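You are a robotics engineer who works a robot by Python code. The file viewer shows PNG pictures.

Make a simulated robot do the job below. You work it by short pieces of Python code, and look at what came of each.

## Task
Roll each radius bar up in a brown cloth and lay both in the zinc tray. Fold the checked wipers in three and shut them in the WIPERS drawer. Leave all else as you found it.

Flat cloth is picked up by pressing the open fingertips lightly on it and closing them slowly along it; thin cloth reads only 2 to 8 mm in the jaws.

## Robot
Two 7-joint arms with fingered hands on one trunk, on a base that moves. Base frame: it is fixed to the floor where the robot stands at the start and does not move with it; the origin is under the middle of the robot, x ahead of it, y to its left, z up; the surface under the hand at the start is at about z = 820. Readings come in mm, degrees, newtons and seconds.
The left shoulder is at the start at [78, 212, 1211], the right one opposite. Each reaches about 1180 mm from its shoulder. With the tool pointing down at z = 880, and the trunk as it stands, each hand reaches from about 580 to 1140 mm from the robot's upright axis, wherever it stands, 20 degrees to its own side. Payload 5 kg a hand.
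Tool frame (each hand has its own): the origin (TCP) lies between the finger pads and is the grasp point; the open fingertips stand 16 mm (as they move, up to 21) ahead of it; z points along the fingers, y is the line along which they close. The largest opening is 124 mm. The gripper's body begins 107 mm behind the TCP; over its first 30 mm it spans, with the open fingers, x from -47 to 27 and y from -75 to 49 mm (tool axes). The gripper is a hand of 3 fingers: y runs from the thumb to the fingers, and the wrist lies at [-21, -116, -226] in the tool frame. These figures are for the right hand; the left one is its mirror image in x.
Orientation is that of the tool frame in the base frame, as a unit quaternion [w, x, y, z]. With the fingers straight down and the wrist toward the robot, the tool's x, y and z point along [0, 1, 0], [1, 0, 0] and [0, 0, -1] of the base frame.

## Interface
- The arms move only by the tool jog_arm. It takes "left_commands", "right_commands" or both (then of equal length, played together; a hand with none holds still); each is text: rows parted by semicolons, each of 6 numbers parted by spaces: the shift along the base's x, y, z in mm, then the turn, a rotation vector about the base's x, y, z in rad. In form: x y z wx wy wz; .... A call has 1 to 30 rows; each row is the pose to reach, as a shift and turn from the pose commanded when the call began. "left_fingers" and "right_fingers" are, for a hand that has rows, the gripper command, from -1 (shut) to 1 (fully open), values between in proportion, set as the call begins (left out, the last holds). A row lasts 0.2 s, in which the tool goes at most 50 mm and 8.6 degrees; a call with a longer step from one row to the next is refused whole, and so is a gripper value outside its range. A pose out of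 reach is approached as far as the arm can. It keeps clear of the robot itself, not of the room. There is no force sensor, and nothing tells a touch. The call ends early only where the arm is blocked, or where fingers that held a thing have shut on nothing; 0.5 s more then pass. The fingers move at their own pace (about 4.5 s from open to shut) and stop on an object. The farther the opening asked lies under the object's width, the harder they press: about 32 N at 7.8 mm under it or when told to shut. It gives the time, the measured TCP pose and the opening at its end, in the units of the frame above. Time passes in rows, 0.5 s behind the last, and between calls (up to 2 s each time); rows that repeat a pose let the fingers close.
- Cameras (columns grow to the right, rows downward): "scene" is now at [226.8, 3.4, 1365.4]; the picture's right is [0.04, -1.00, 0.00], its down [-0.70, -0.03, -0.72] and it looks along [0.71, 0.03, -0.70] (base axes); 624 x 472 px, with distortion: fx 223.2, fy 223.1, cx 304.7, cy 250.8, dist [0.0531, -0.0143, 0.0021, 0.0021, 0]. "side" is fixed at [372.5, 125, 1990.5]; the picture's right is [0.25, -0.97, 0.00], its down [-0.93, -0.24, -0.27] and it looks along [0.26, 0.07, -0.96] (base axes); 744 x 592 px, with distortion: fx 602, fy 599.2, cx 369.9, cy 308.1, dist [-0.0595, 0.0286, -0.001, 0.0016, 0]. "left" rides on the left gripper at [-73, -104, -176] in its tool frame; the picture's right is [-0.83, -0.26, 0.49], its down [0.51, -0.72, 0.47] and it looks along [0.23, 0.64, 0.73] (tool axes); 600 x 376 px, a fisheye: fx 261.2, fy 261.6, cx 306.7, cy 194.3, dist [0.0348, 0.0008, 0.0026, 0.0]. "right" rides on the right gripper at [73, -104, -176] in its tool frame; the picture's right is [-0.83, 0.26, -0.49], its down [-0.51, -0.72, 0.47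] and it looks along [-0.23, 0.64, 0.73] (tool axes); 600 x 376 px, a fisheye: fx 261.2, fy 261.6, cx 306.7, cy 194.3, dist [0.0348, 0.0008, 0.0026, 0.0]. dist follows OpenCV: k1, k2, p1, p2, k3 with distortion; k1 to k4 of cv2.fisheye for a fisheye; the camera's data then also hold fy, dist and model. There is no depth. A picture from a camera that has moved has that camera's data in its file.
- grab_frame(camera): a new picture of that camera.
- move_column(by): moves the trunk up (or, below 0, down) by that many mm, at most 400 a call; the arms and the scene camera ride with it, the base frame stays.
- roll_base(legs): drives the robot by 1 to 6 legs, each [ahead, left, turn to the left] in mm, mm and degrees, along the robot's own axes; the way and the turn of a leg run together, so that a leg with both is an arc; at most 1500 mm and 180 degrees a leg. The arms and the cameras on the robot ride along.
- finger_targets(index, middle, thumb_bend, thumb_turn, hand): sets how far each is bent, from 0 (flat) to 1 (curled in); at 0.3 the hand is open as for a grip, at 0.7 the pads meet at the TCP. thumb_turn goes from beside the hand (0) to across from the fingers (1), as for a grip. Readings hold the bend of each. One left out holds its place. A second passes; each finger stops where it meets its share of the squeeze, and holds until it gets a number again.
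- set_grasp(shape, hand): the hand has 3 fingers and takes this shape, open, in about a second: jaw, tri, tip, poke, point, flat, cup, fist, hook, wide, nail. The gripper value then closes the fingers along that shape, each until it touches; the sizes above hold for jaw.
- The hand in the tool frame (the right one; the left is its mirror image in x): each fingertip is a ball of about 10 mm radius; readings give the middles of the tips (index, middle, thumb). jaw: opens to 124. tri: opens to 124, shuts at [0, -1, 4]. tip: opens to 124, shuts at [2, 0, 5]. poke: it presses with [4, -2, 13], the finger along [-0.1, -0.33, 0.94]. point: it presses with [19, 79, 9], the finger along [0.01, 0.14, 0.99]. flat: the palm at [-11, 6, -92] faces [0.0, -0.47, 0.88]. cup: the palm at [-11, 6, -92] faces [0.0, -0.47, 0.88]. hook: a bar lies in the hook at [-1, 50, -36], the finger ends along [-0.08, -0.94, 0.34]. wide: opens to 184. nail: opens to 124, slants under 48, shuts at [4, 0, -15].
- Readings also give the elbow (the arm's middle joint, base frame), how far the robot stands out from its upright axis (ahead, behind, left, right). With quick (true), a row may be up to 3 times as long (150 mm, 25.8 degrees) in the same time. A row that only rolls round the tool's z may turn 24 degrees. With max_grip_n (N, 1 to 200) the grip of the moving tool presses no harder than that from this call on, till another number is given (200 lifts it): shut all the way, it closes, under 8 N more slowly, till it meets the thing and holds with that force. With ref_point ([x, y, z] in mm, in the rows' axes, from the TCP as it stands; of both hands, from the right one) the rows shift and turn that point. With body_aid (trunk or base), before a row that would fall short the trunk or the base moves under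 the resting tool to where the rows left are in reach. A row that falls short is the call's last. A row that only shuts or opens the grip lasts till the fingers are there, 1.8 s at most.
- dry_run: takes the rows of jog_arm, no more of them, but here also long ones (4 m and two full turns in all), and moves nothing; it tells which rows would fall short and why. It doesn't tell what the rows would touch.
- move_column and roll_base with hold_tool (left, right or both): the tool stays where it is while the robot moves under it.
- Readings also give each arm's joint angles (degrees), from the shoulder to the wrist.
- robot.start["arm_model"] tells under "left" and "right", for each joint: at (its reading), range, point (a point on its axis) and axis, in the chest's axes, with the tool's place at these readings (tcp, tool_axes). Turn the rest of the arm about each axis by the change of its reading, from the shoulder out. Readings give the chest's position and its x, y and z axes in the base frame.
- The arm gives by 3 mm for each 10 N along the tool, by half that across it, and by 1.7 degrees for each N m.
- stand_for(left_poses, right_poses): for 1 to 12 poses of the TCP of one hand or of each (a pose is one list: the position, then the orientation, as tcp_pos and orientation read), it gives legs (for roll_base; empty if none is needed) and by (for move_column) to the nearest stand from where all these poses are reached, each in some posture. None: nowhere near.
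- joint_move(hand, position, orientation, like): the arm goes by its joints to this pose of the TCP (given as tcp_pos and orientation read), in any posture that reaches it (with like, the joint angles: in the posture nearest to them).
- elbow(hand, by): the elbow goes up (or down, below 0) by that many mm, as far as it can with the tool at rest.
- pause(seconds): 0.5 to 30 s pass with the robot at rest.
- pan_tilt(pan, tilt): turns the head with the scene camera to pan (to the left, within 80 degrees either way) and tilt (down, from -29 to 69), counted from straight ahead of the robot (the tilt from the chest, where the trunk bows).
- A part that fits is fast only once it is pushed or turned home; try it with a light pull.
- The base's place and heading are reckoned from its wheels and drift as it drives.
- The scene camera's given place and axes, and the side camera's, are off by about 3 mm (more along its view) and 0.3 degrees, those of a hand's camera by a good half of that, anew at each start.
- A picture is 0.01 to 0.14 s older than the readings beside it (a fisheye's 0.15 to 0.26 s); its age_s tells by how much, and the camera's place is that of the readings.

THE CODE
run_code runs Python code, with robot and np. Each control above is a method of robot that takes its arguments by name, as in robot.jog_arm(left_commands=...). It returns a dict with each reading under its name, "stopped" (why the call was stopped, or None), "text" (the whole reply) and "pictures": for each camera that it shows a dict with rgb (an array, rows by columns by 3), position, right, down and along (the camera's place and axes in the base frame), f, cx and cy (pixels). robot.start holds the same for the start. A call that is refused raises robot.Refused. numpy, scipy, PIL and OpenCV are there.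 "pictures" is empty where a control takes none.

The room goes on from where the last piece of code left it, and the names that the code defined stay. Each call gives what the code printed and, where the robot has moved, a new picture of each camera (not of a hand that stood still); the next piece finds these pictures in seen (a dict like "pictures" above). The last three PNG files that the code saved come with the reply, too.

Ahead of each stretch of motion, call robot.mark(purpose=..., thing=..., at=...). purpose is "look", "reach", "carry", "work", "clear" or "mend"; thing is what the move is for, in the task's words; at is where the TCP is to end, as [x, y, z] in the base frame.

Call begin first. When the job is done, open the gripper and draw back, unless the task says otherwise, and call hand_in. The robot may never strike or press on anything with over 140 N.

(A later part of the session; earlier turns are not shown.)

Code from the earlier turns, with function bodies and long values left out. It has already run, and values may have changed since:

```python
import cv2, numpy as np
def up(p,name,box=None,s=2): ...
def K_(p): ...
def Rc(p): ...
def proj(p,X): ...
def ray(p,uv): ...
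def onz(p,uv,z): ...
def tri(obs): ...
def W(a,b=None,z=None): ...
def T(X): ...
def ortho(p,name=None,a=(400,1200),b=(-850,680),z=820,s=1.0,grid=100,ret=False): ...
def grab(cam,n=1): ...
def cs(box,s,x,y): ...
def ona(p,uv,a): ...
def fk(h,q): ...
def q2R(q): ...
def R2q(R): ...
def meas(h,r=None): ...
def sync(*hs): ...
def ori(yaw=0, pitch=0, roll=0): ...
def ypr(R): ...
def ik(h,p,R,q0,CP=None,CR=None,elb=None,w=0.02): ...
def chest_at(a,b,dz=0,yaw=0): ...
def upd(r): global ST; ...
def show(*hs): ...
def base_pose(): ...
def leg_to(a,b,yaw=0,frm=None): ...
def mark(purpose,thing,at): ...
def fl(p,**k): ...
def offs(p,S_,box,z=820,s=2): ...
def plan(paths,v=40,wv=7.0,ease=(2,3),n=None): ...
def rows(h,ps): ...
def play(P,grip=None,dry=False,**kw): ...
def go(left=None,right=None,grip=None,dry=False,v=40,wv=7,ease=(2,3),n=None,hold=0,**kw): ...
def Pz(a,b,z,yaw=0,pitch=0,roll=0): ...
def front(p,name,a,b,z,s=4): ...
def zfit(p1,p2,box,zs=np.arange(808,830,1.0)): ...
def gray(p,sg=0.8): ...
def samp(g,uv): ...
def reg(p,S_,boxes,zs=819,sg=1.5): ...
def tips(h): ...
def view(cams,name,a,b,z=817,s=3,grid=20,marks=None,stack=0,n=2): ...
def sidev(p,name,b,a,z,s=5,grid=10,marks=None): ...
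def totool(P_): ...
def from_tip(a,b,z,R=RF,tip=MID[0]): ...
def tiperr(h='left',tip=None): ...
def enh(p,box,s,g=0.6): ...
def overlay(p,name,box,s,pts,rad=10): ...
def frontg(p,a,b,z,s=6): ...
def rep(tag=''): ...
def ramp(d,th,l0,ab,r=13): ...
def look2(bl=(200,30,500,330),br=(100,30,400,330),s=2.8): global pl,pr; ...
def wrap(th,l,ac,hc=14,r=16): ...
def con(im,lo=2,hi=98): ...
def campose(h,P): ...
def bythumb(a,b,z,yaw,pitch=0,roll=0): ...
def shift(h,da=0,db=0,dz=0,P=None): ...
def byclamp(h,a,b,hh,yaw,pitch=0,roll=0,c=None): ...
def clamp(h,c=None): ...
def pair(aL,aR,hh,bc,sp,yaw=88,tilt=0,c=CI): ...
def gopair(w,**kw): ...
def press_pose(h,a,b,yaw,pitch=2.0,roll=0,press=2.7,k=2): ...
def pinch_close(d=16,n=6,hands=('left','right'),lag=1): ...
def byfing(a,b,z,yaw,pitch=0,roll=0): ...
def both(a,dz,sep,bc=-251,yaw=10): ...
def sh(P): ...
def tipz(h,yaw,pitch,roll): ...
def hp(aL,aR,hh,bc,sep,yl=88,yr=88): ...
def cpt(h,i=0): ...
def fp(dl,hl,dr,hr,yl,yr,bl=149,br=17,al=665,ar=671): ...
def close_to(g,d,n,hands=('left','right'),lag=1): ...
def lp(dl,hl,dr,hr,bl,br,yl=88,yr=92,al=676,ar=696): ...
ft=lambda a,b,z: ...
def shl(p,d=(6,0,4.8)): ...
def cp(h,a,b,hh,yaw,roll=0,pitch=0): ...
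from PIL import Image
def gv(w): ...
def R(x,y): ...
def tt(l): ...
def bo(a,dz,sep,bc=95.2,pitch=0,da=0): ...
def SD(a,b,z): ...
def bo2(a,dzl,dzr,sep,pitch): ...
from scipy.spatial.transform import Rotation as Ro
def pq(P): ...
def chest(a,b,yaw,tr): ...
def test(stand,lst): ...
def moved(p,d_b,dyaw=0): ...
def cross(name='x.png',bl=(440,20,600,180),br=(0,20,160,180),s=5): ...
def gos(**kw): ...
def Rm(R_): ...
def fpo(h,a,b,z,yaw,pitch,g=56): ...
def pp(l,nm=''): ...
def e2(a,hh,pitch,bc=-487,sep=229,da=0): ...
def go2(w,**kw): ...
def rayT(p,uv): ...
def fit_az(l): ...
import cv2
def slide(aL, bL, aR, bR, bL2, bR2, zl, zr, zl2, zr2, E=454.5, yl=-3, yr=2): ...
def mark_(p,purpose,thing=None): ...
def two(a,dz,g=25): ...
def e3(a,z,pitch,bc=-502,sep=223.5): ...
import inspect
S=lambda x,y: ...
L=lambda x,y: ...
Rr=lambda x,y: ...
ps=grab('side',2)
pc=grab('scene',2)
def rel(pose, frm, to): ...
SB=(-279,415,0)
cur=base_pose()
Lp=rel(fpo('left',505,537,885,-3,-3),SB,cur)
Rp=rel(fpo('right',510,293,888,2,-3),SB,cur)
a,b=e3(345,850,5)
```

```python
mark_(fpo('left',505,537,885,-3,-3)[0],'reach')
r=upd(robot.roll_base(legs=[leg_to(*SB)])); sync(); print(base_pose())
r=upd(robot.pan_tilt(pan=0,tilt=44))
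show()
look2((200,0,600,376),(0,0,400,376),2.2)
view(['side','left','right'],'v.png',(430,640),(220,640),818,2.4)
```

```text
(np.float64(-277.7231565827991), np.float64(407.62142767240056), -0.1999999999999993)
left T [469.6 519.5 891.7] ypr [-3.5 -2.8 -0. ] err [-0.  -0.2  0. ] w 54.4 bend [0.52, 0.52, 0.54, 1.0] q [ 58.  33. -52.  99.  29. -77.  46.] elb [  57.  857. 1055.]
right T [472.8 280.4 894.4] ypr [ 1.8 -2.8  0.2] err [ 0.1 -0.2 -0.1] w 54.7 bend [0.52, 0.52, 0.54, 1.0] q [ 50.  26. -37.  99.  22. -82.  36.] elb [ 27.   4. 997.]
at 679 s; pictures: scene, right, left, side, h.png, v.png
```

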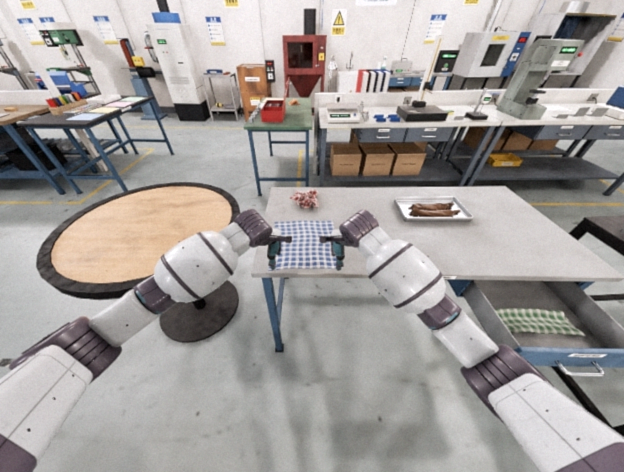

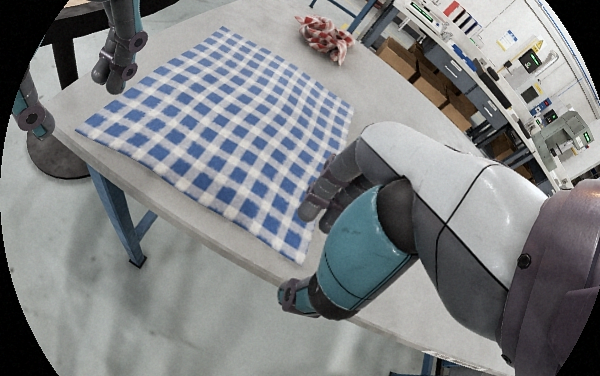

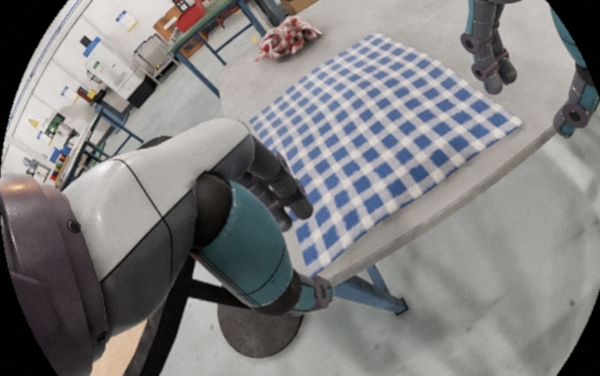

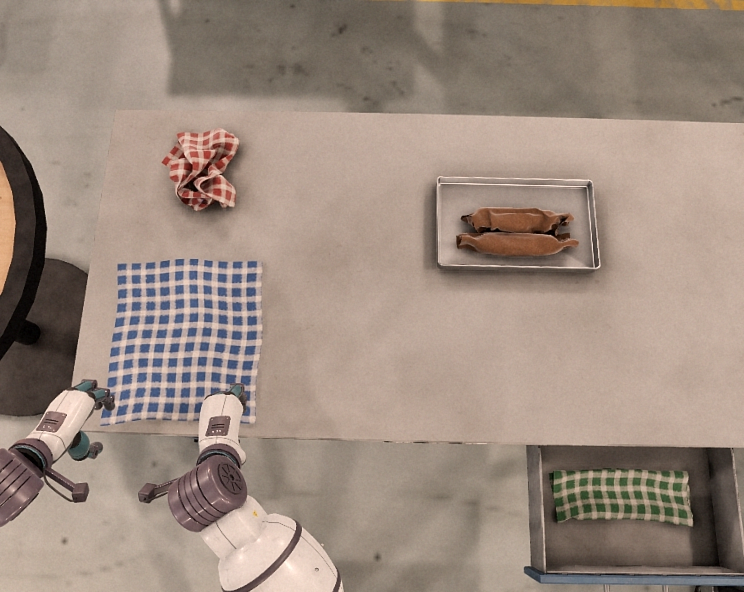

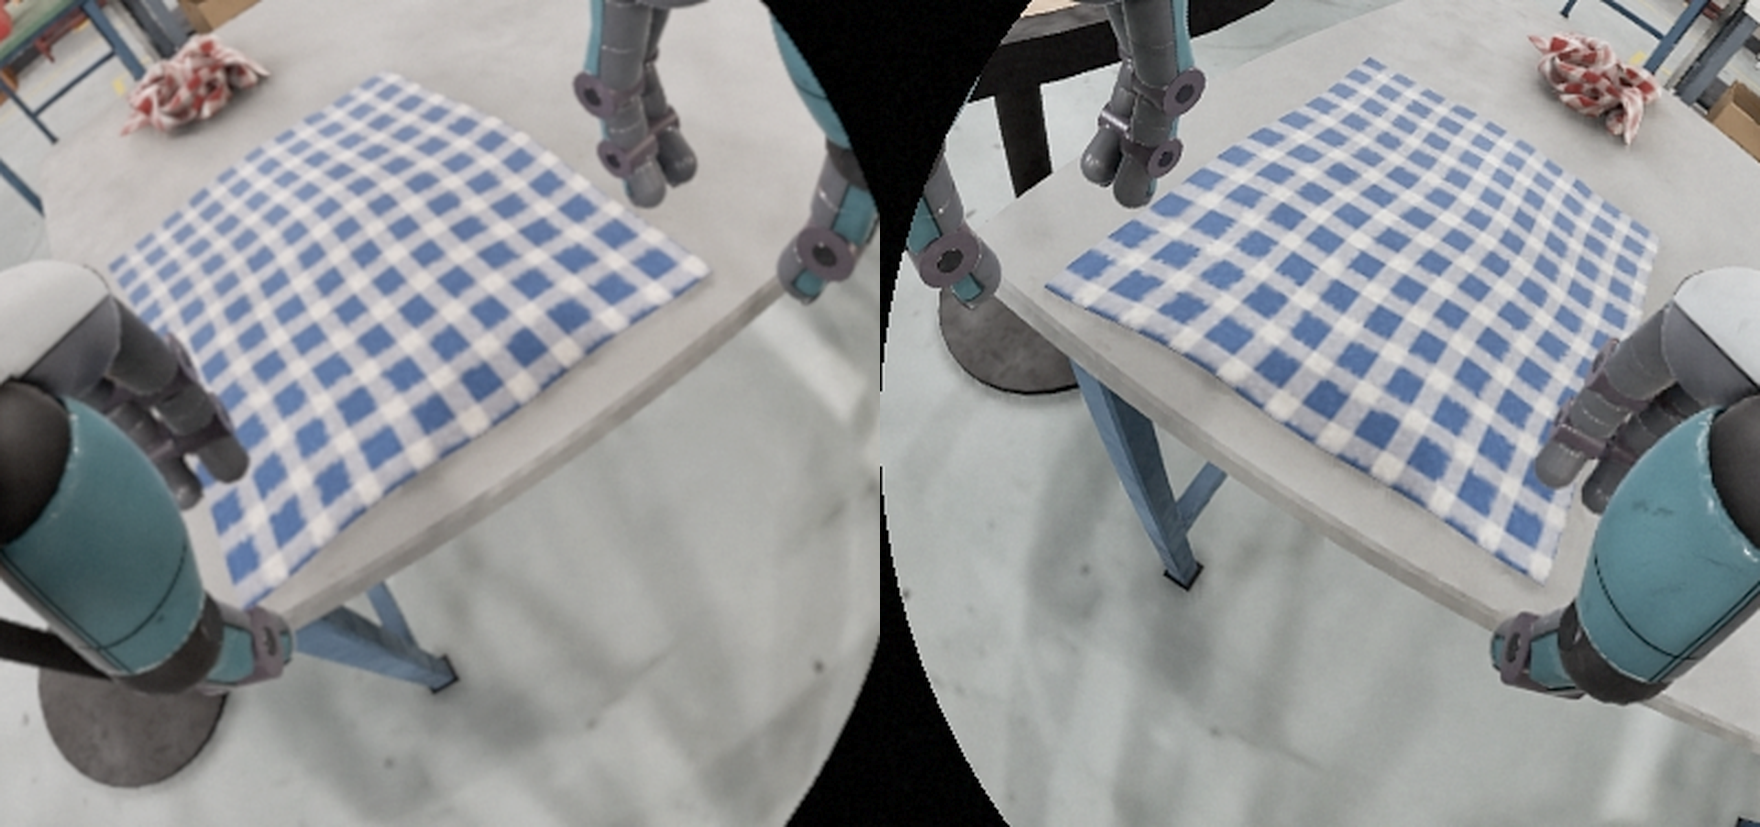

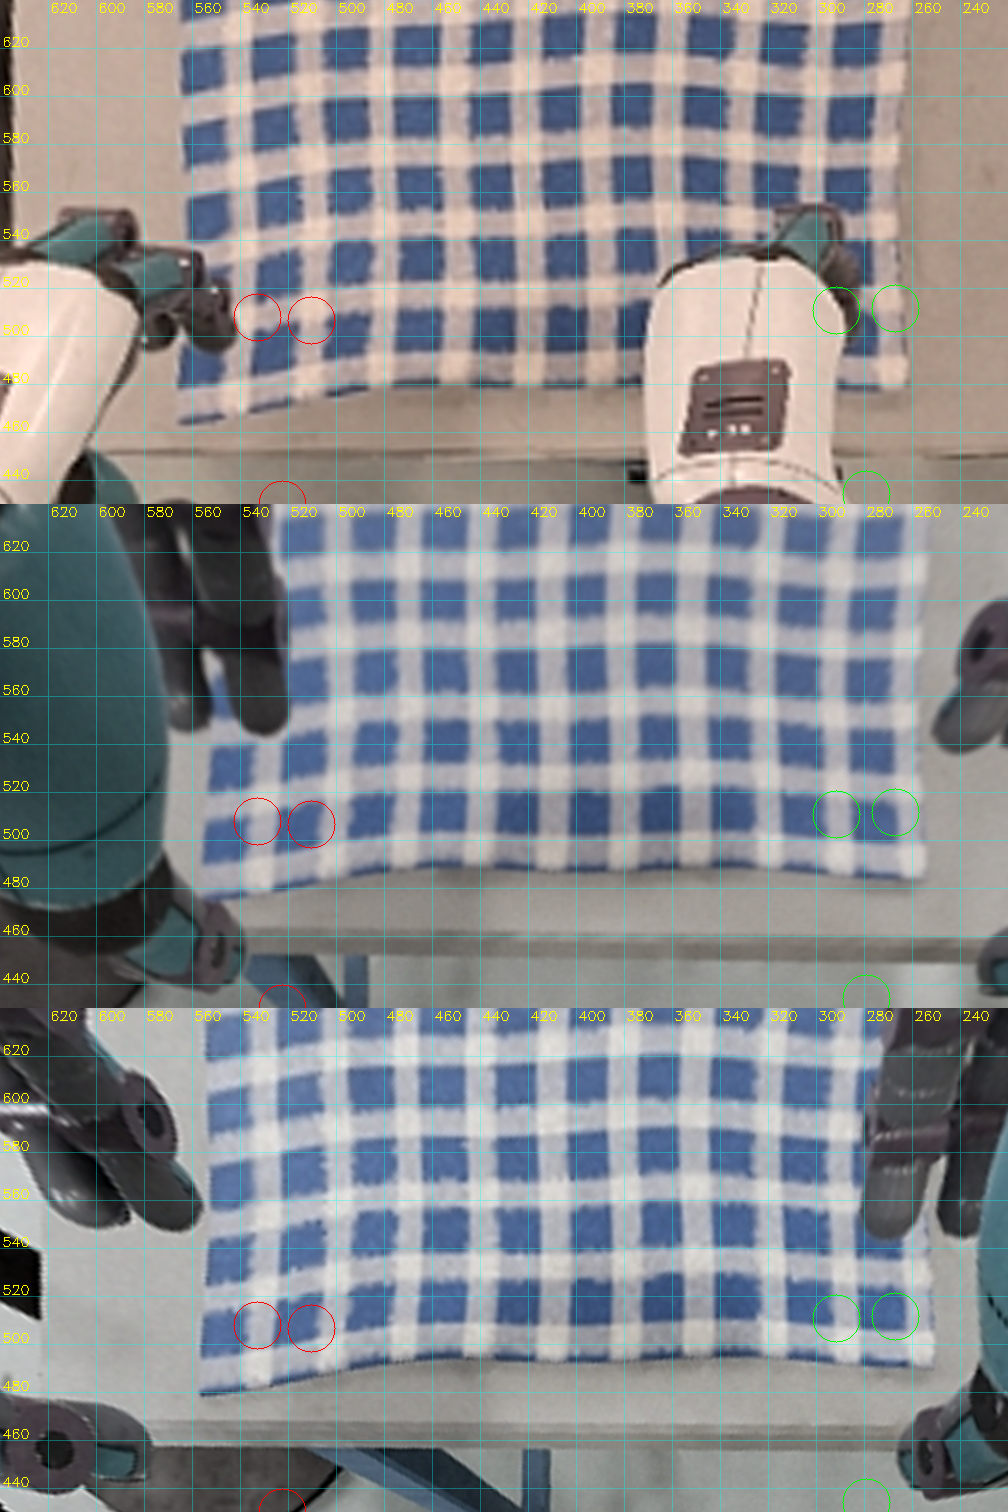

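```python
pl=grab('left',4);pr=grab('right',4)
def edge_prof(p,z,b0,a=(440,500)):
    im,_=ortho(p,a=a,b=(b0-15,b0+15),z=z,s=4,grid=1000,ret=True)
    g=im.astype(float).mean((1,2)); aa=a[1]-(np.arange(len(g))+.5)/4
    d=np.diff(cv2.GaussianBlur(g[:,None],(1,7),0)[:,0]); am=(aa[1:]+aa[:-1])/2
    m=(am>450)&(am<474); i=np.argmin(np.where(m,d,9)); return am[i].round(1),d[i].round(1)
for b0 in (490,440,390,340,300): print(b0,edge_prof(pl,817.5,b0),edge_prof(pr,822.3,b0))
im1,_=ortho(pl,a=(440,600),b=(230,580),z=817.5+2,s=3,grid=20,ret=True);im2,_=ortho(pr,a=(440,600),b=(230,580),z=822.3+2,s=3,grid=20,ret=True)
Image.fromarray(np.vstack([im1,im2])).save('v.png')
```

```text
490 (np.float64(463.2), np.float64(-2.5)) (np.float64(455.5), np.float64(-11.5))
440 (np.float64(462.5), np.float64(-3.4)) (np.float64(465.8), np.float64(-4.3))
390 (np.float64(461.8), np.float64(-2.8)) (np.float64(465.5), np.float64(-3.9))
340 (np.float64(461.0), np.float64(-2.8)) (np.float64(465.0), np.float64(-4.9))
300 (np.float64(460.2), np.float64(-3.8)) (np.float64(464.8), np.float64(-5.3))
at 679 s; pictures: v.png
```

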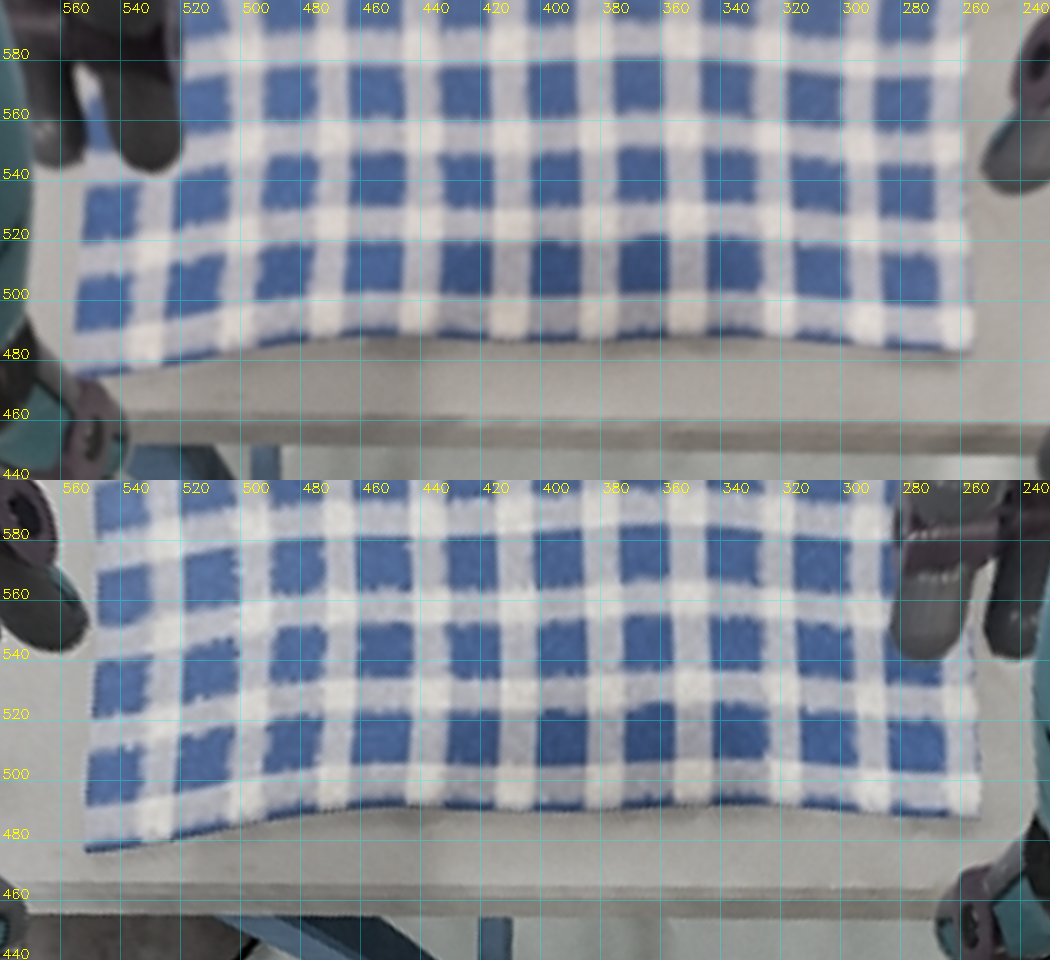

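```python
mark_(fpo('left',521,526,823.6,-3,-3)[0],'reach')
slide(521,526,531,285,526,285,823.6,829,823.6,827,E=464)
look2((200,0,600,376),(0,0,400,376),2.2); cross()
```

```text
left T [483.7 523.8 832.4] ypr [-3.1 -2.7 -0. ] err [-0.1 -0.1  2.3] w 54.7 bend [0.52, 0.52, 0.54, 1.0] q [ 56.  32. -52.  93.  26. -71.  45.] elb [  50.  843. 1036.]
right T [494.3 287.3 838. ] ypr [ 1.8 -2.5  0.2] err [ 0.4 -0.4  2.5] w 55.0 bend [0.52, 0.52, 0.54, 1.0] q [ 49.  23. -38.  91.  19. -75.  34.] elb [ 25.  24. 987.]
left T [459.7 523.2 811.7] ypr [-3.1 48.  -0.1] err [-0.5  0.3  0.9] w 25.3 bend [0.62, 0.61, 0.62, 1.0] q [ 27.  29. -42.  98. -56. -38.  88.] elb [-128.  831.  929.]
right T [459.  288.8 815.3] ypr [ 1.9 48.1  0. ] err [-1.2  0.5  1.1] w 23.0 bend [0.61, 0.61, 0.63, 1.0] q [ 18.  16. -25.  98. -54. -26.  70.] elb [-188.   75.  882.]
[array([477.7, 513.8, 824.4]), array([480.1, 538.2, 825.4]), array([447.4, 523.3, 792.2])]
[array([478.2, 298.5, 828.9]), array([477.7, 273. , 828.9]), array([446.8, 288. , 795. ])]
at 686 s; pictures: scene, right, left, side, h.png, x.png
```

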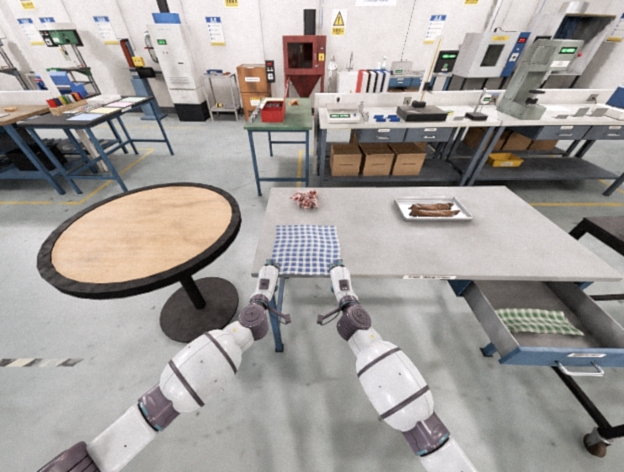

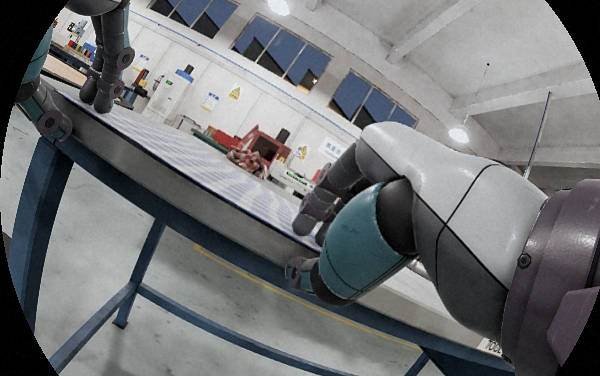

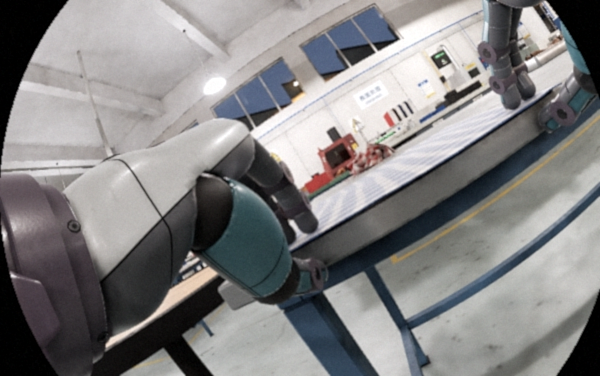

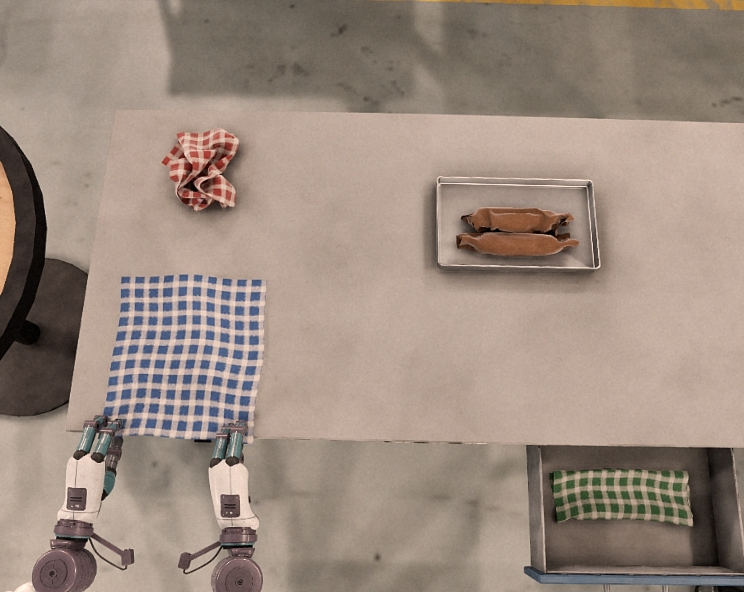

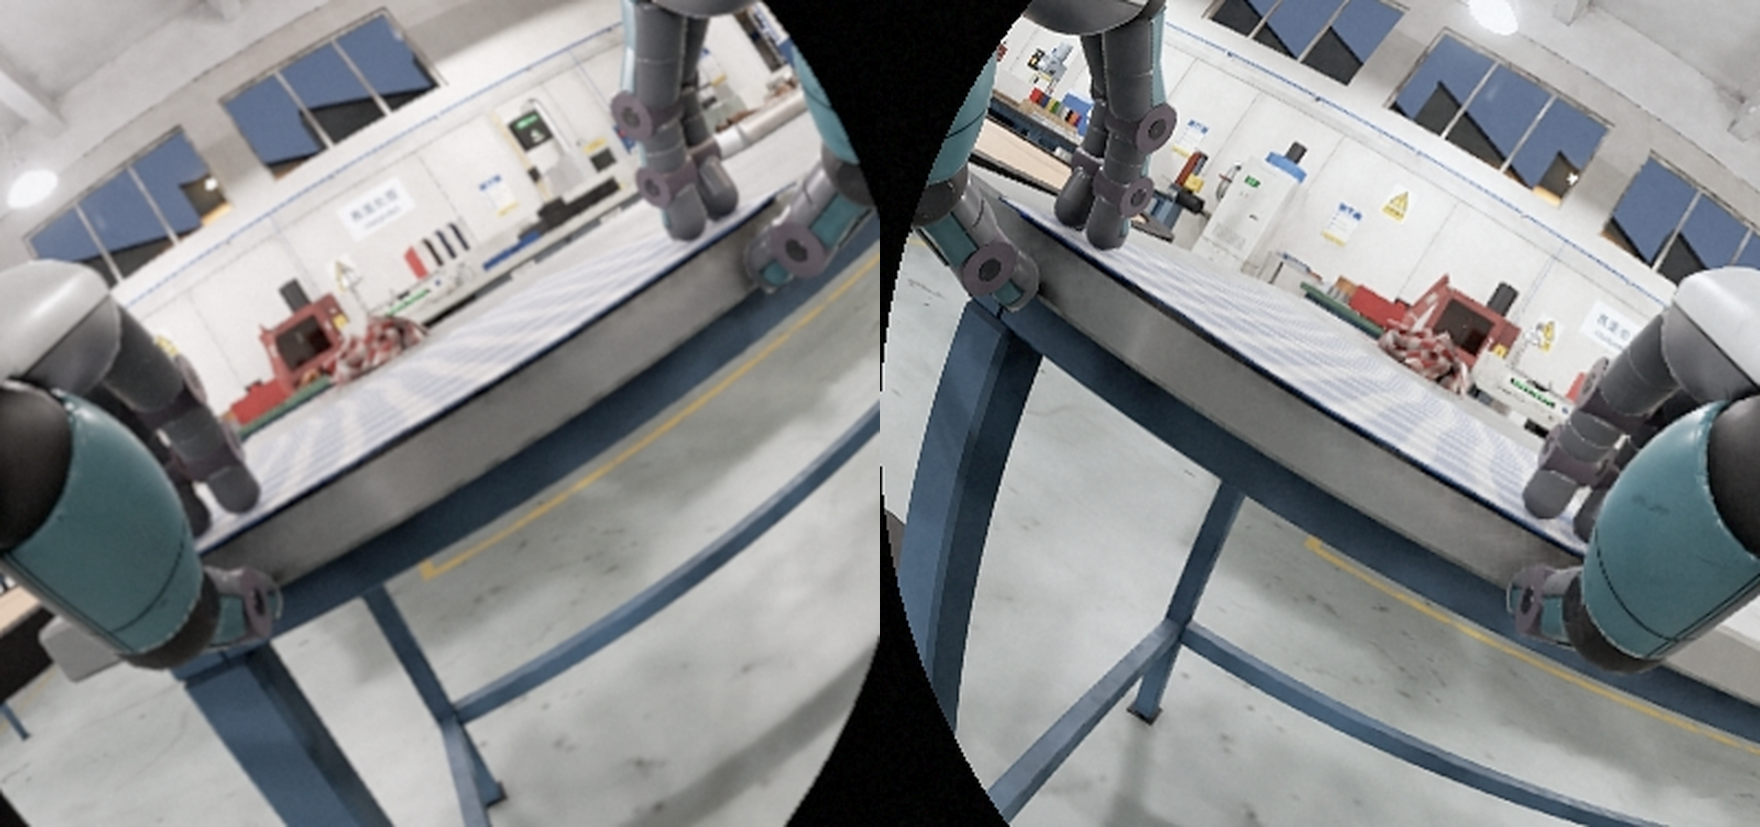

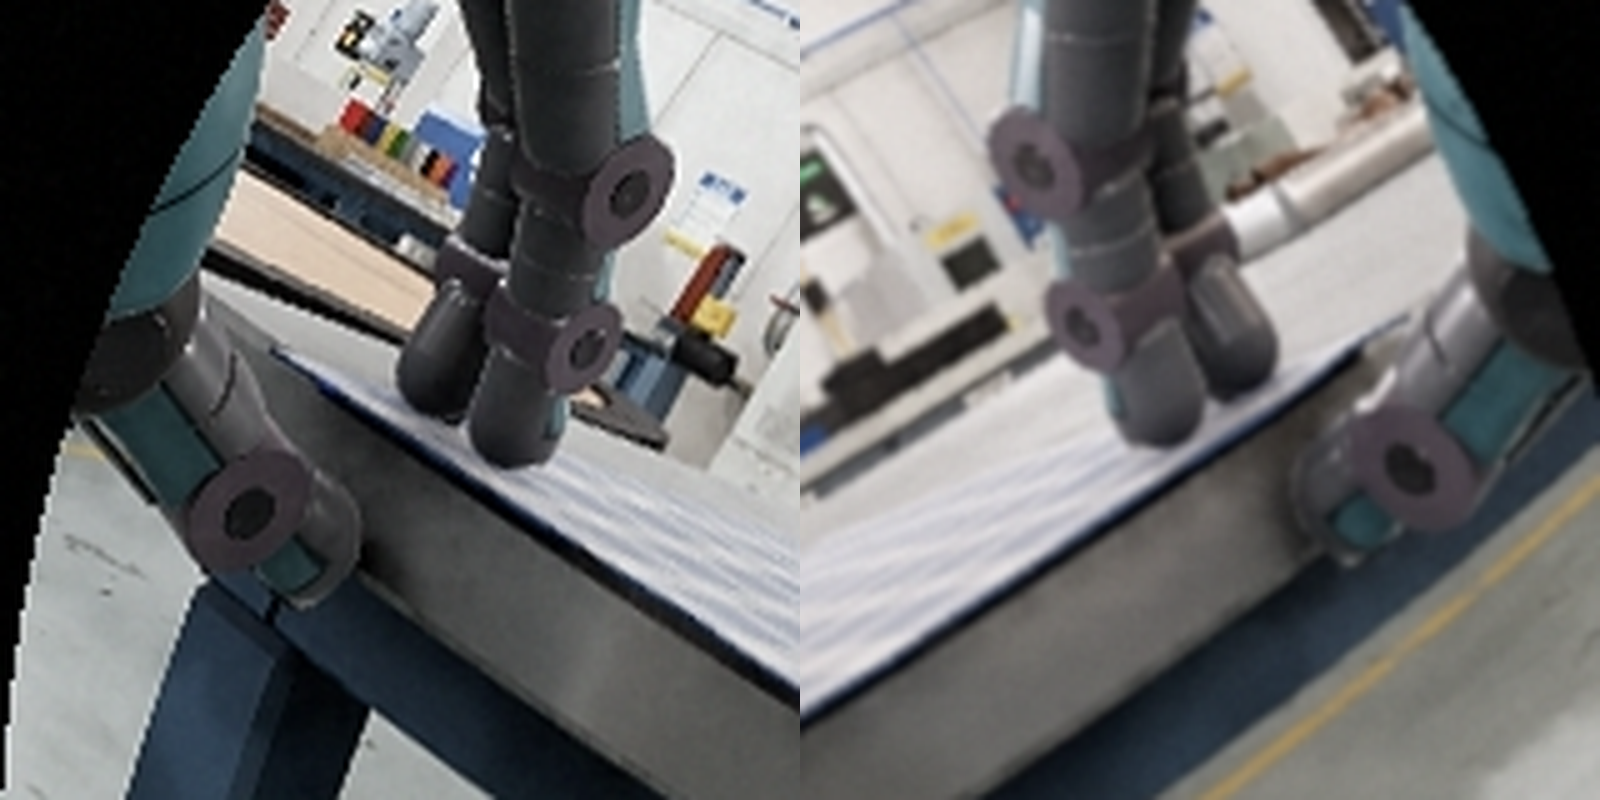

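```python
view(['side'],'v.png',(410,520),(230,600),819,4,n=4)
for nm,p,uvs in (('L',pl,[(296,250),(330,229),(400,190),(500,133),(540,100)]),('R',pr,[(300,247),(270,228),(200,184),(100,118),(66,97)])):
    pass
print(T(onz(pr,(54.5,90),823))[0])
```

```text
[415.4 519.6 823. ]
at 686 s; pictures: v.png
```

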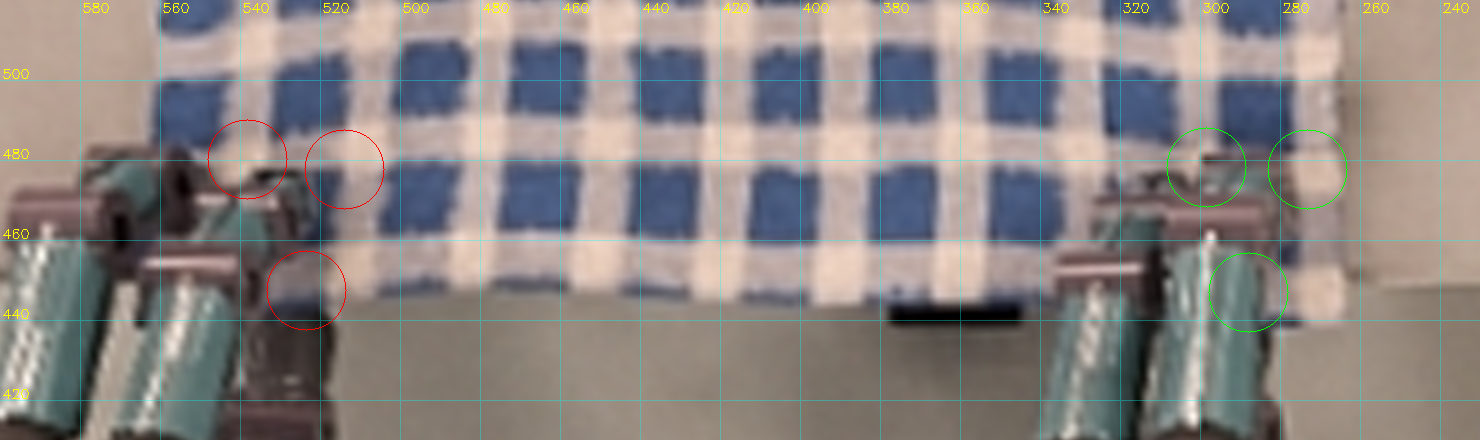

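```python
E=464
def e4(a,z,pitch,bl,br,yl=-3,yr=2,dz=3.5): return Pz(a,bl,z,yl,pitch,0),Pz(a,br,z+dz,yr,pitch,0)
mark_(e4(E-12.5,822,48,523,288.5)[0][0],'reach')
go2([e4(E-9,815,48,523,288.5),e4(E-13,821.5,48,523,288.5)],grip={'left':-1,'right':-1},n=5,hold=2,ease=(1,1))
show()
mark_(e4(E-8,1035,12,523,288.5)[0][0],'work')
go2([e4(E-20,850,44,523,288.5)],v=15,ease=(2,2))
show()
look2((200,0,600,376),(0,0,400,376),2.2); cross()
```

```text
left T [449.2 521.1 823.4] ypr [-3.2 48.1 -0.1] err [-1.8 -1.9  1.9] w 0.0 bend [0.68, 0.71, 0.72, 1.0] q [ 26.  30. -43. 101. -54. -39.  87.] elb [-131.  840.  932.]
right T [451.6 289.3 826.9] ypr [ 2.  48.1  0. ] err [0.6 0.8 1.9] w 0.0 bend [0.66, 0.7, 0.7, 1.0] q [ 18.  17. -26. 101. -51. -27.  68.] elb [-191.   67.  884.]
left T [444.  522.2 850.2] ypr [-3.2 44.2 -0.1] err [ 0.  -0.8  0.2] w 0.0 bend [0.68, 0.71, 0.73, 1.0] q [ 29.  33. -44. 106. -42. -44.  78.] elb [-119.  859.  946.]
right T [444.4 289.  853.2] ypr [ 1.8 44.   0.1] err [ 0.4  0.5 -0.3] w 0.0 bend [0.69, 0.71, 0.7, 1.0] q [ 21.  22. -30. 106. -39. -36.  61.] elb [-171.   29.  899.]
at 690 s; pictures: scene, right, left, side, h.png, x.png
```

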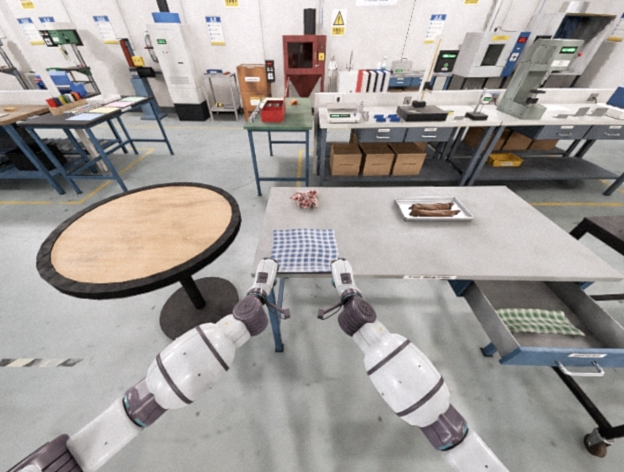

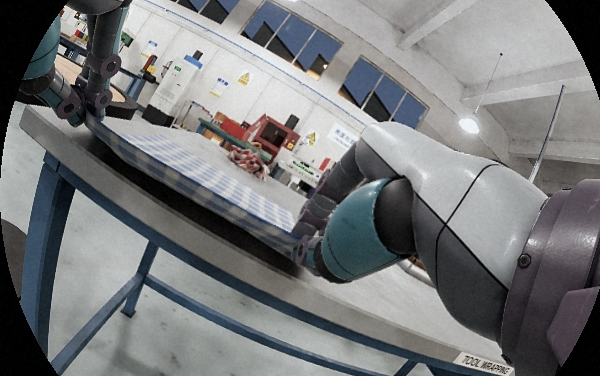

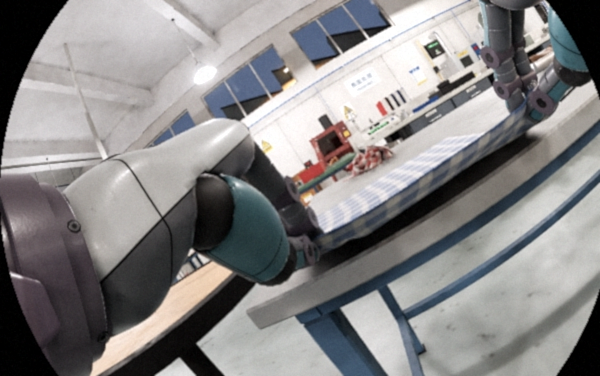

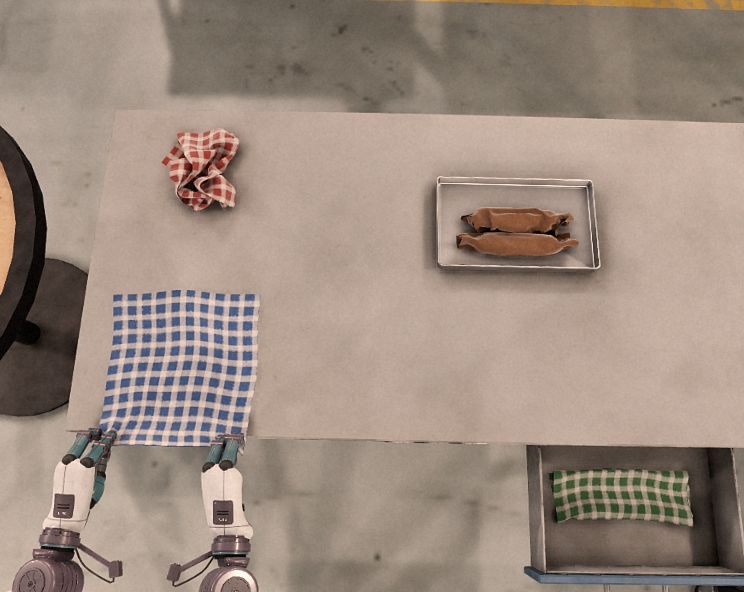

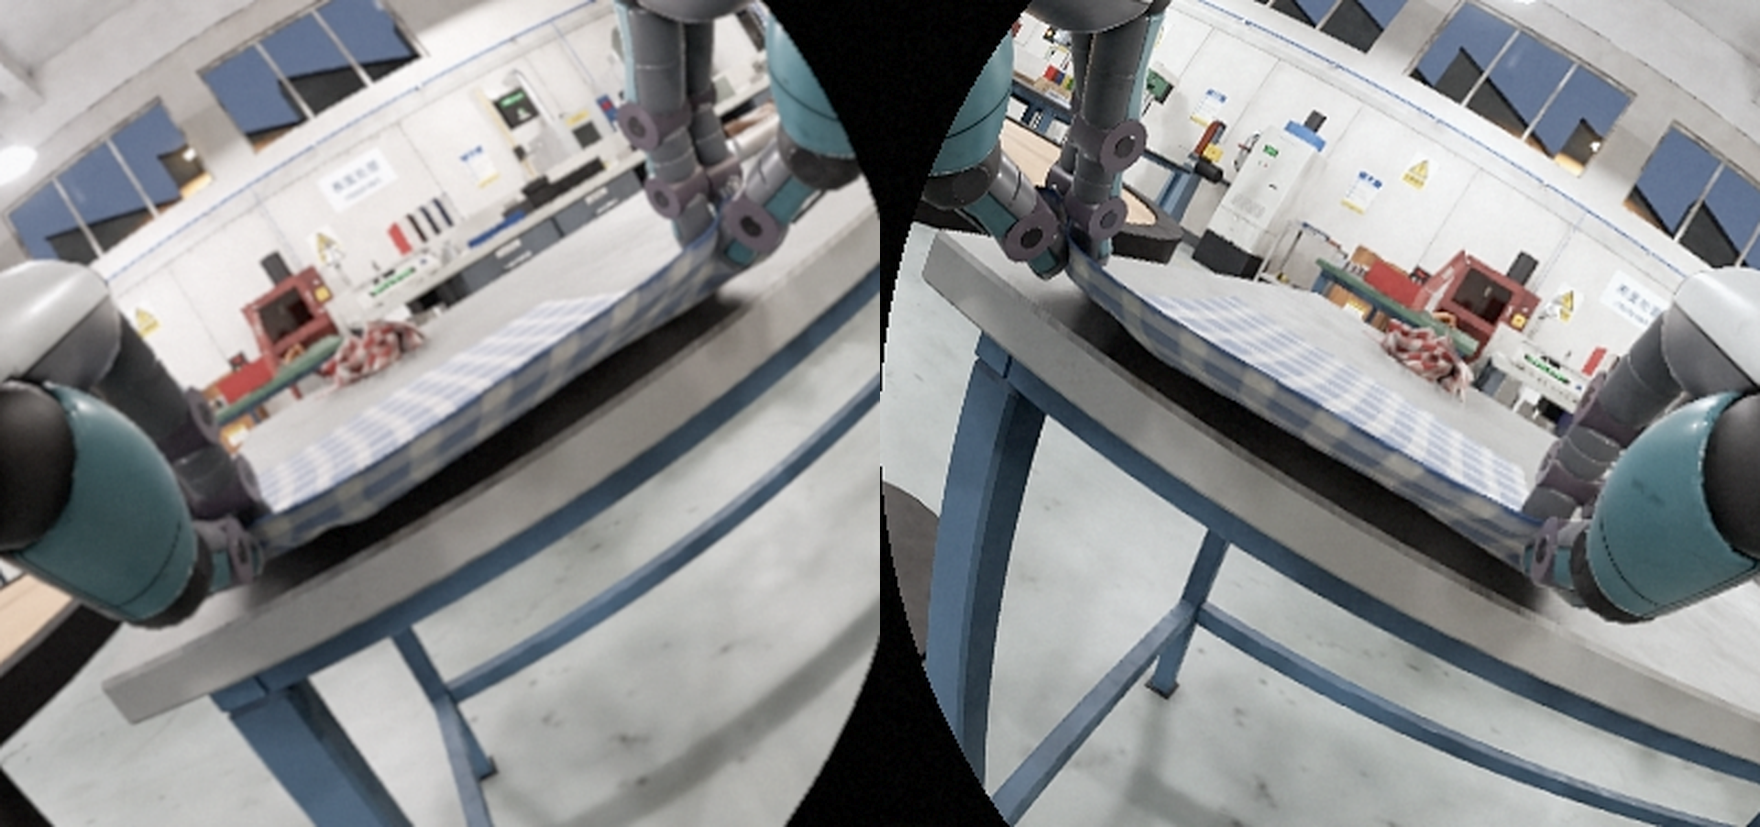

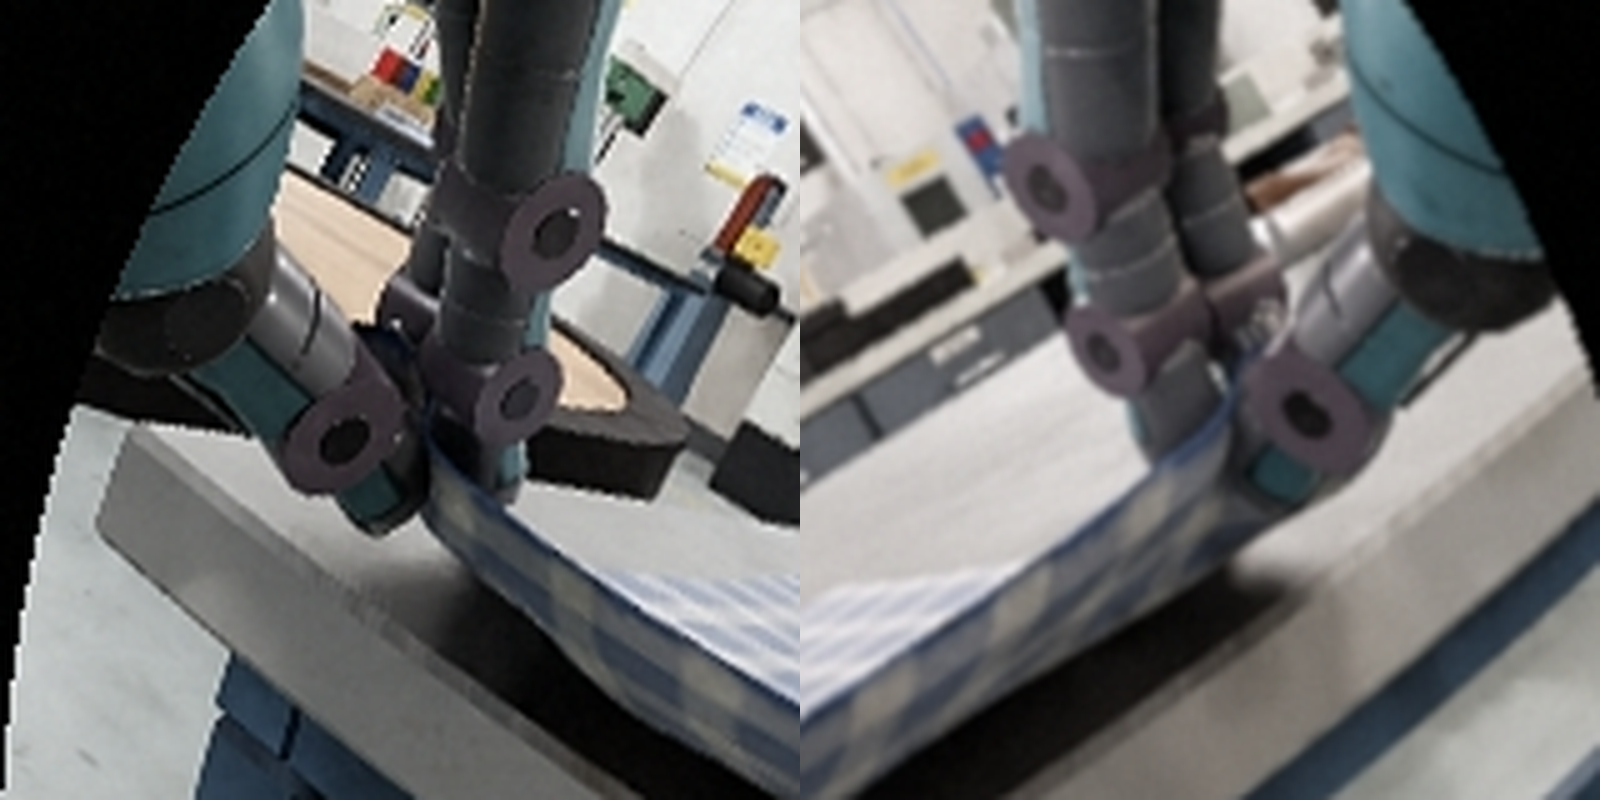

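```python
DA=E-454.5
f2=lambda a,hh,p: e2(a+DA,hh,p,405.8,234)
go2([f2(436,120,28),f2(447,229,12)],v=26,wv=5,ease=(2,3))
show()
view(['side'],'v.png',(400,700),(220,600),819,2.6)
look2((200,0,600,376),(0,0,400,376),2.2)
```

```text
left T [ 455.7  523.1 1046.3] ypr [-4.2 12.1 -0. ] err [-0.3  0.3  0.3] w 0.0 bend [0.69, 0.7, 0.72, 1.0] q [ 58.  37. -44. 115.  23. -82.  47.] elb [  52.  882. 1071.]
right T [ 456.7  289.4 1049.8] ypr [ 2.2 12.2  0.1] err [-0.3  0.6 -0.2] w 0.0 bend [0.69, 0.71, 0.7, 1.0] q [ 51.  26. -32. 115.  16. -88.  36.] elb [  34.   -2. 1006.]
at 694 s; pictures: scene, right, left, side, v.png, h.png
```

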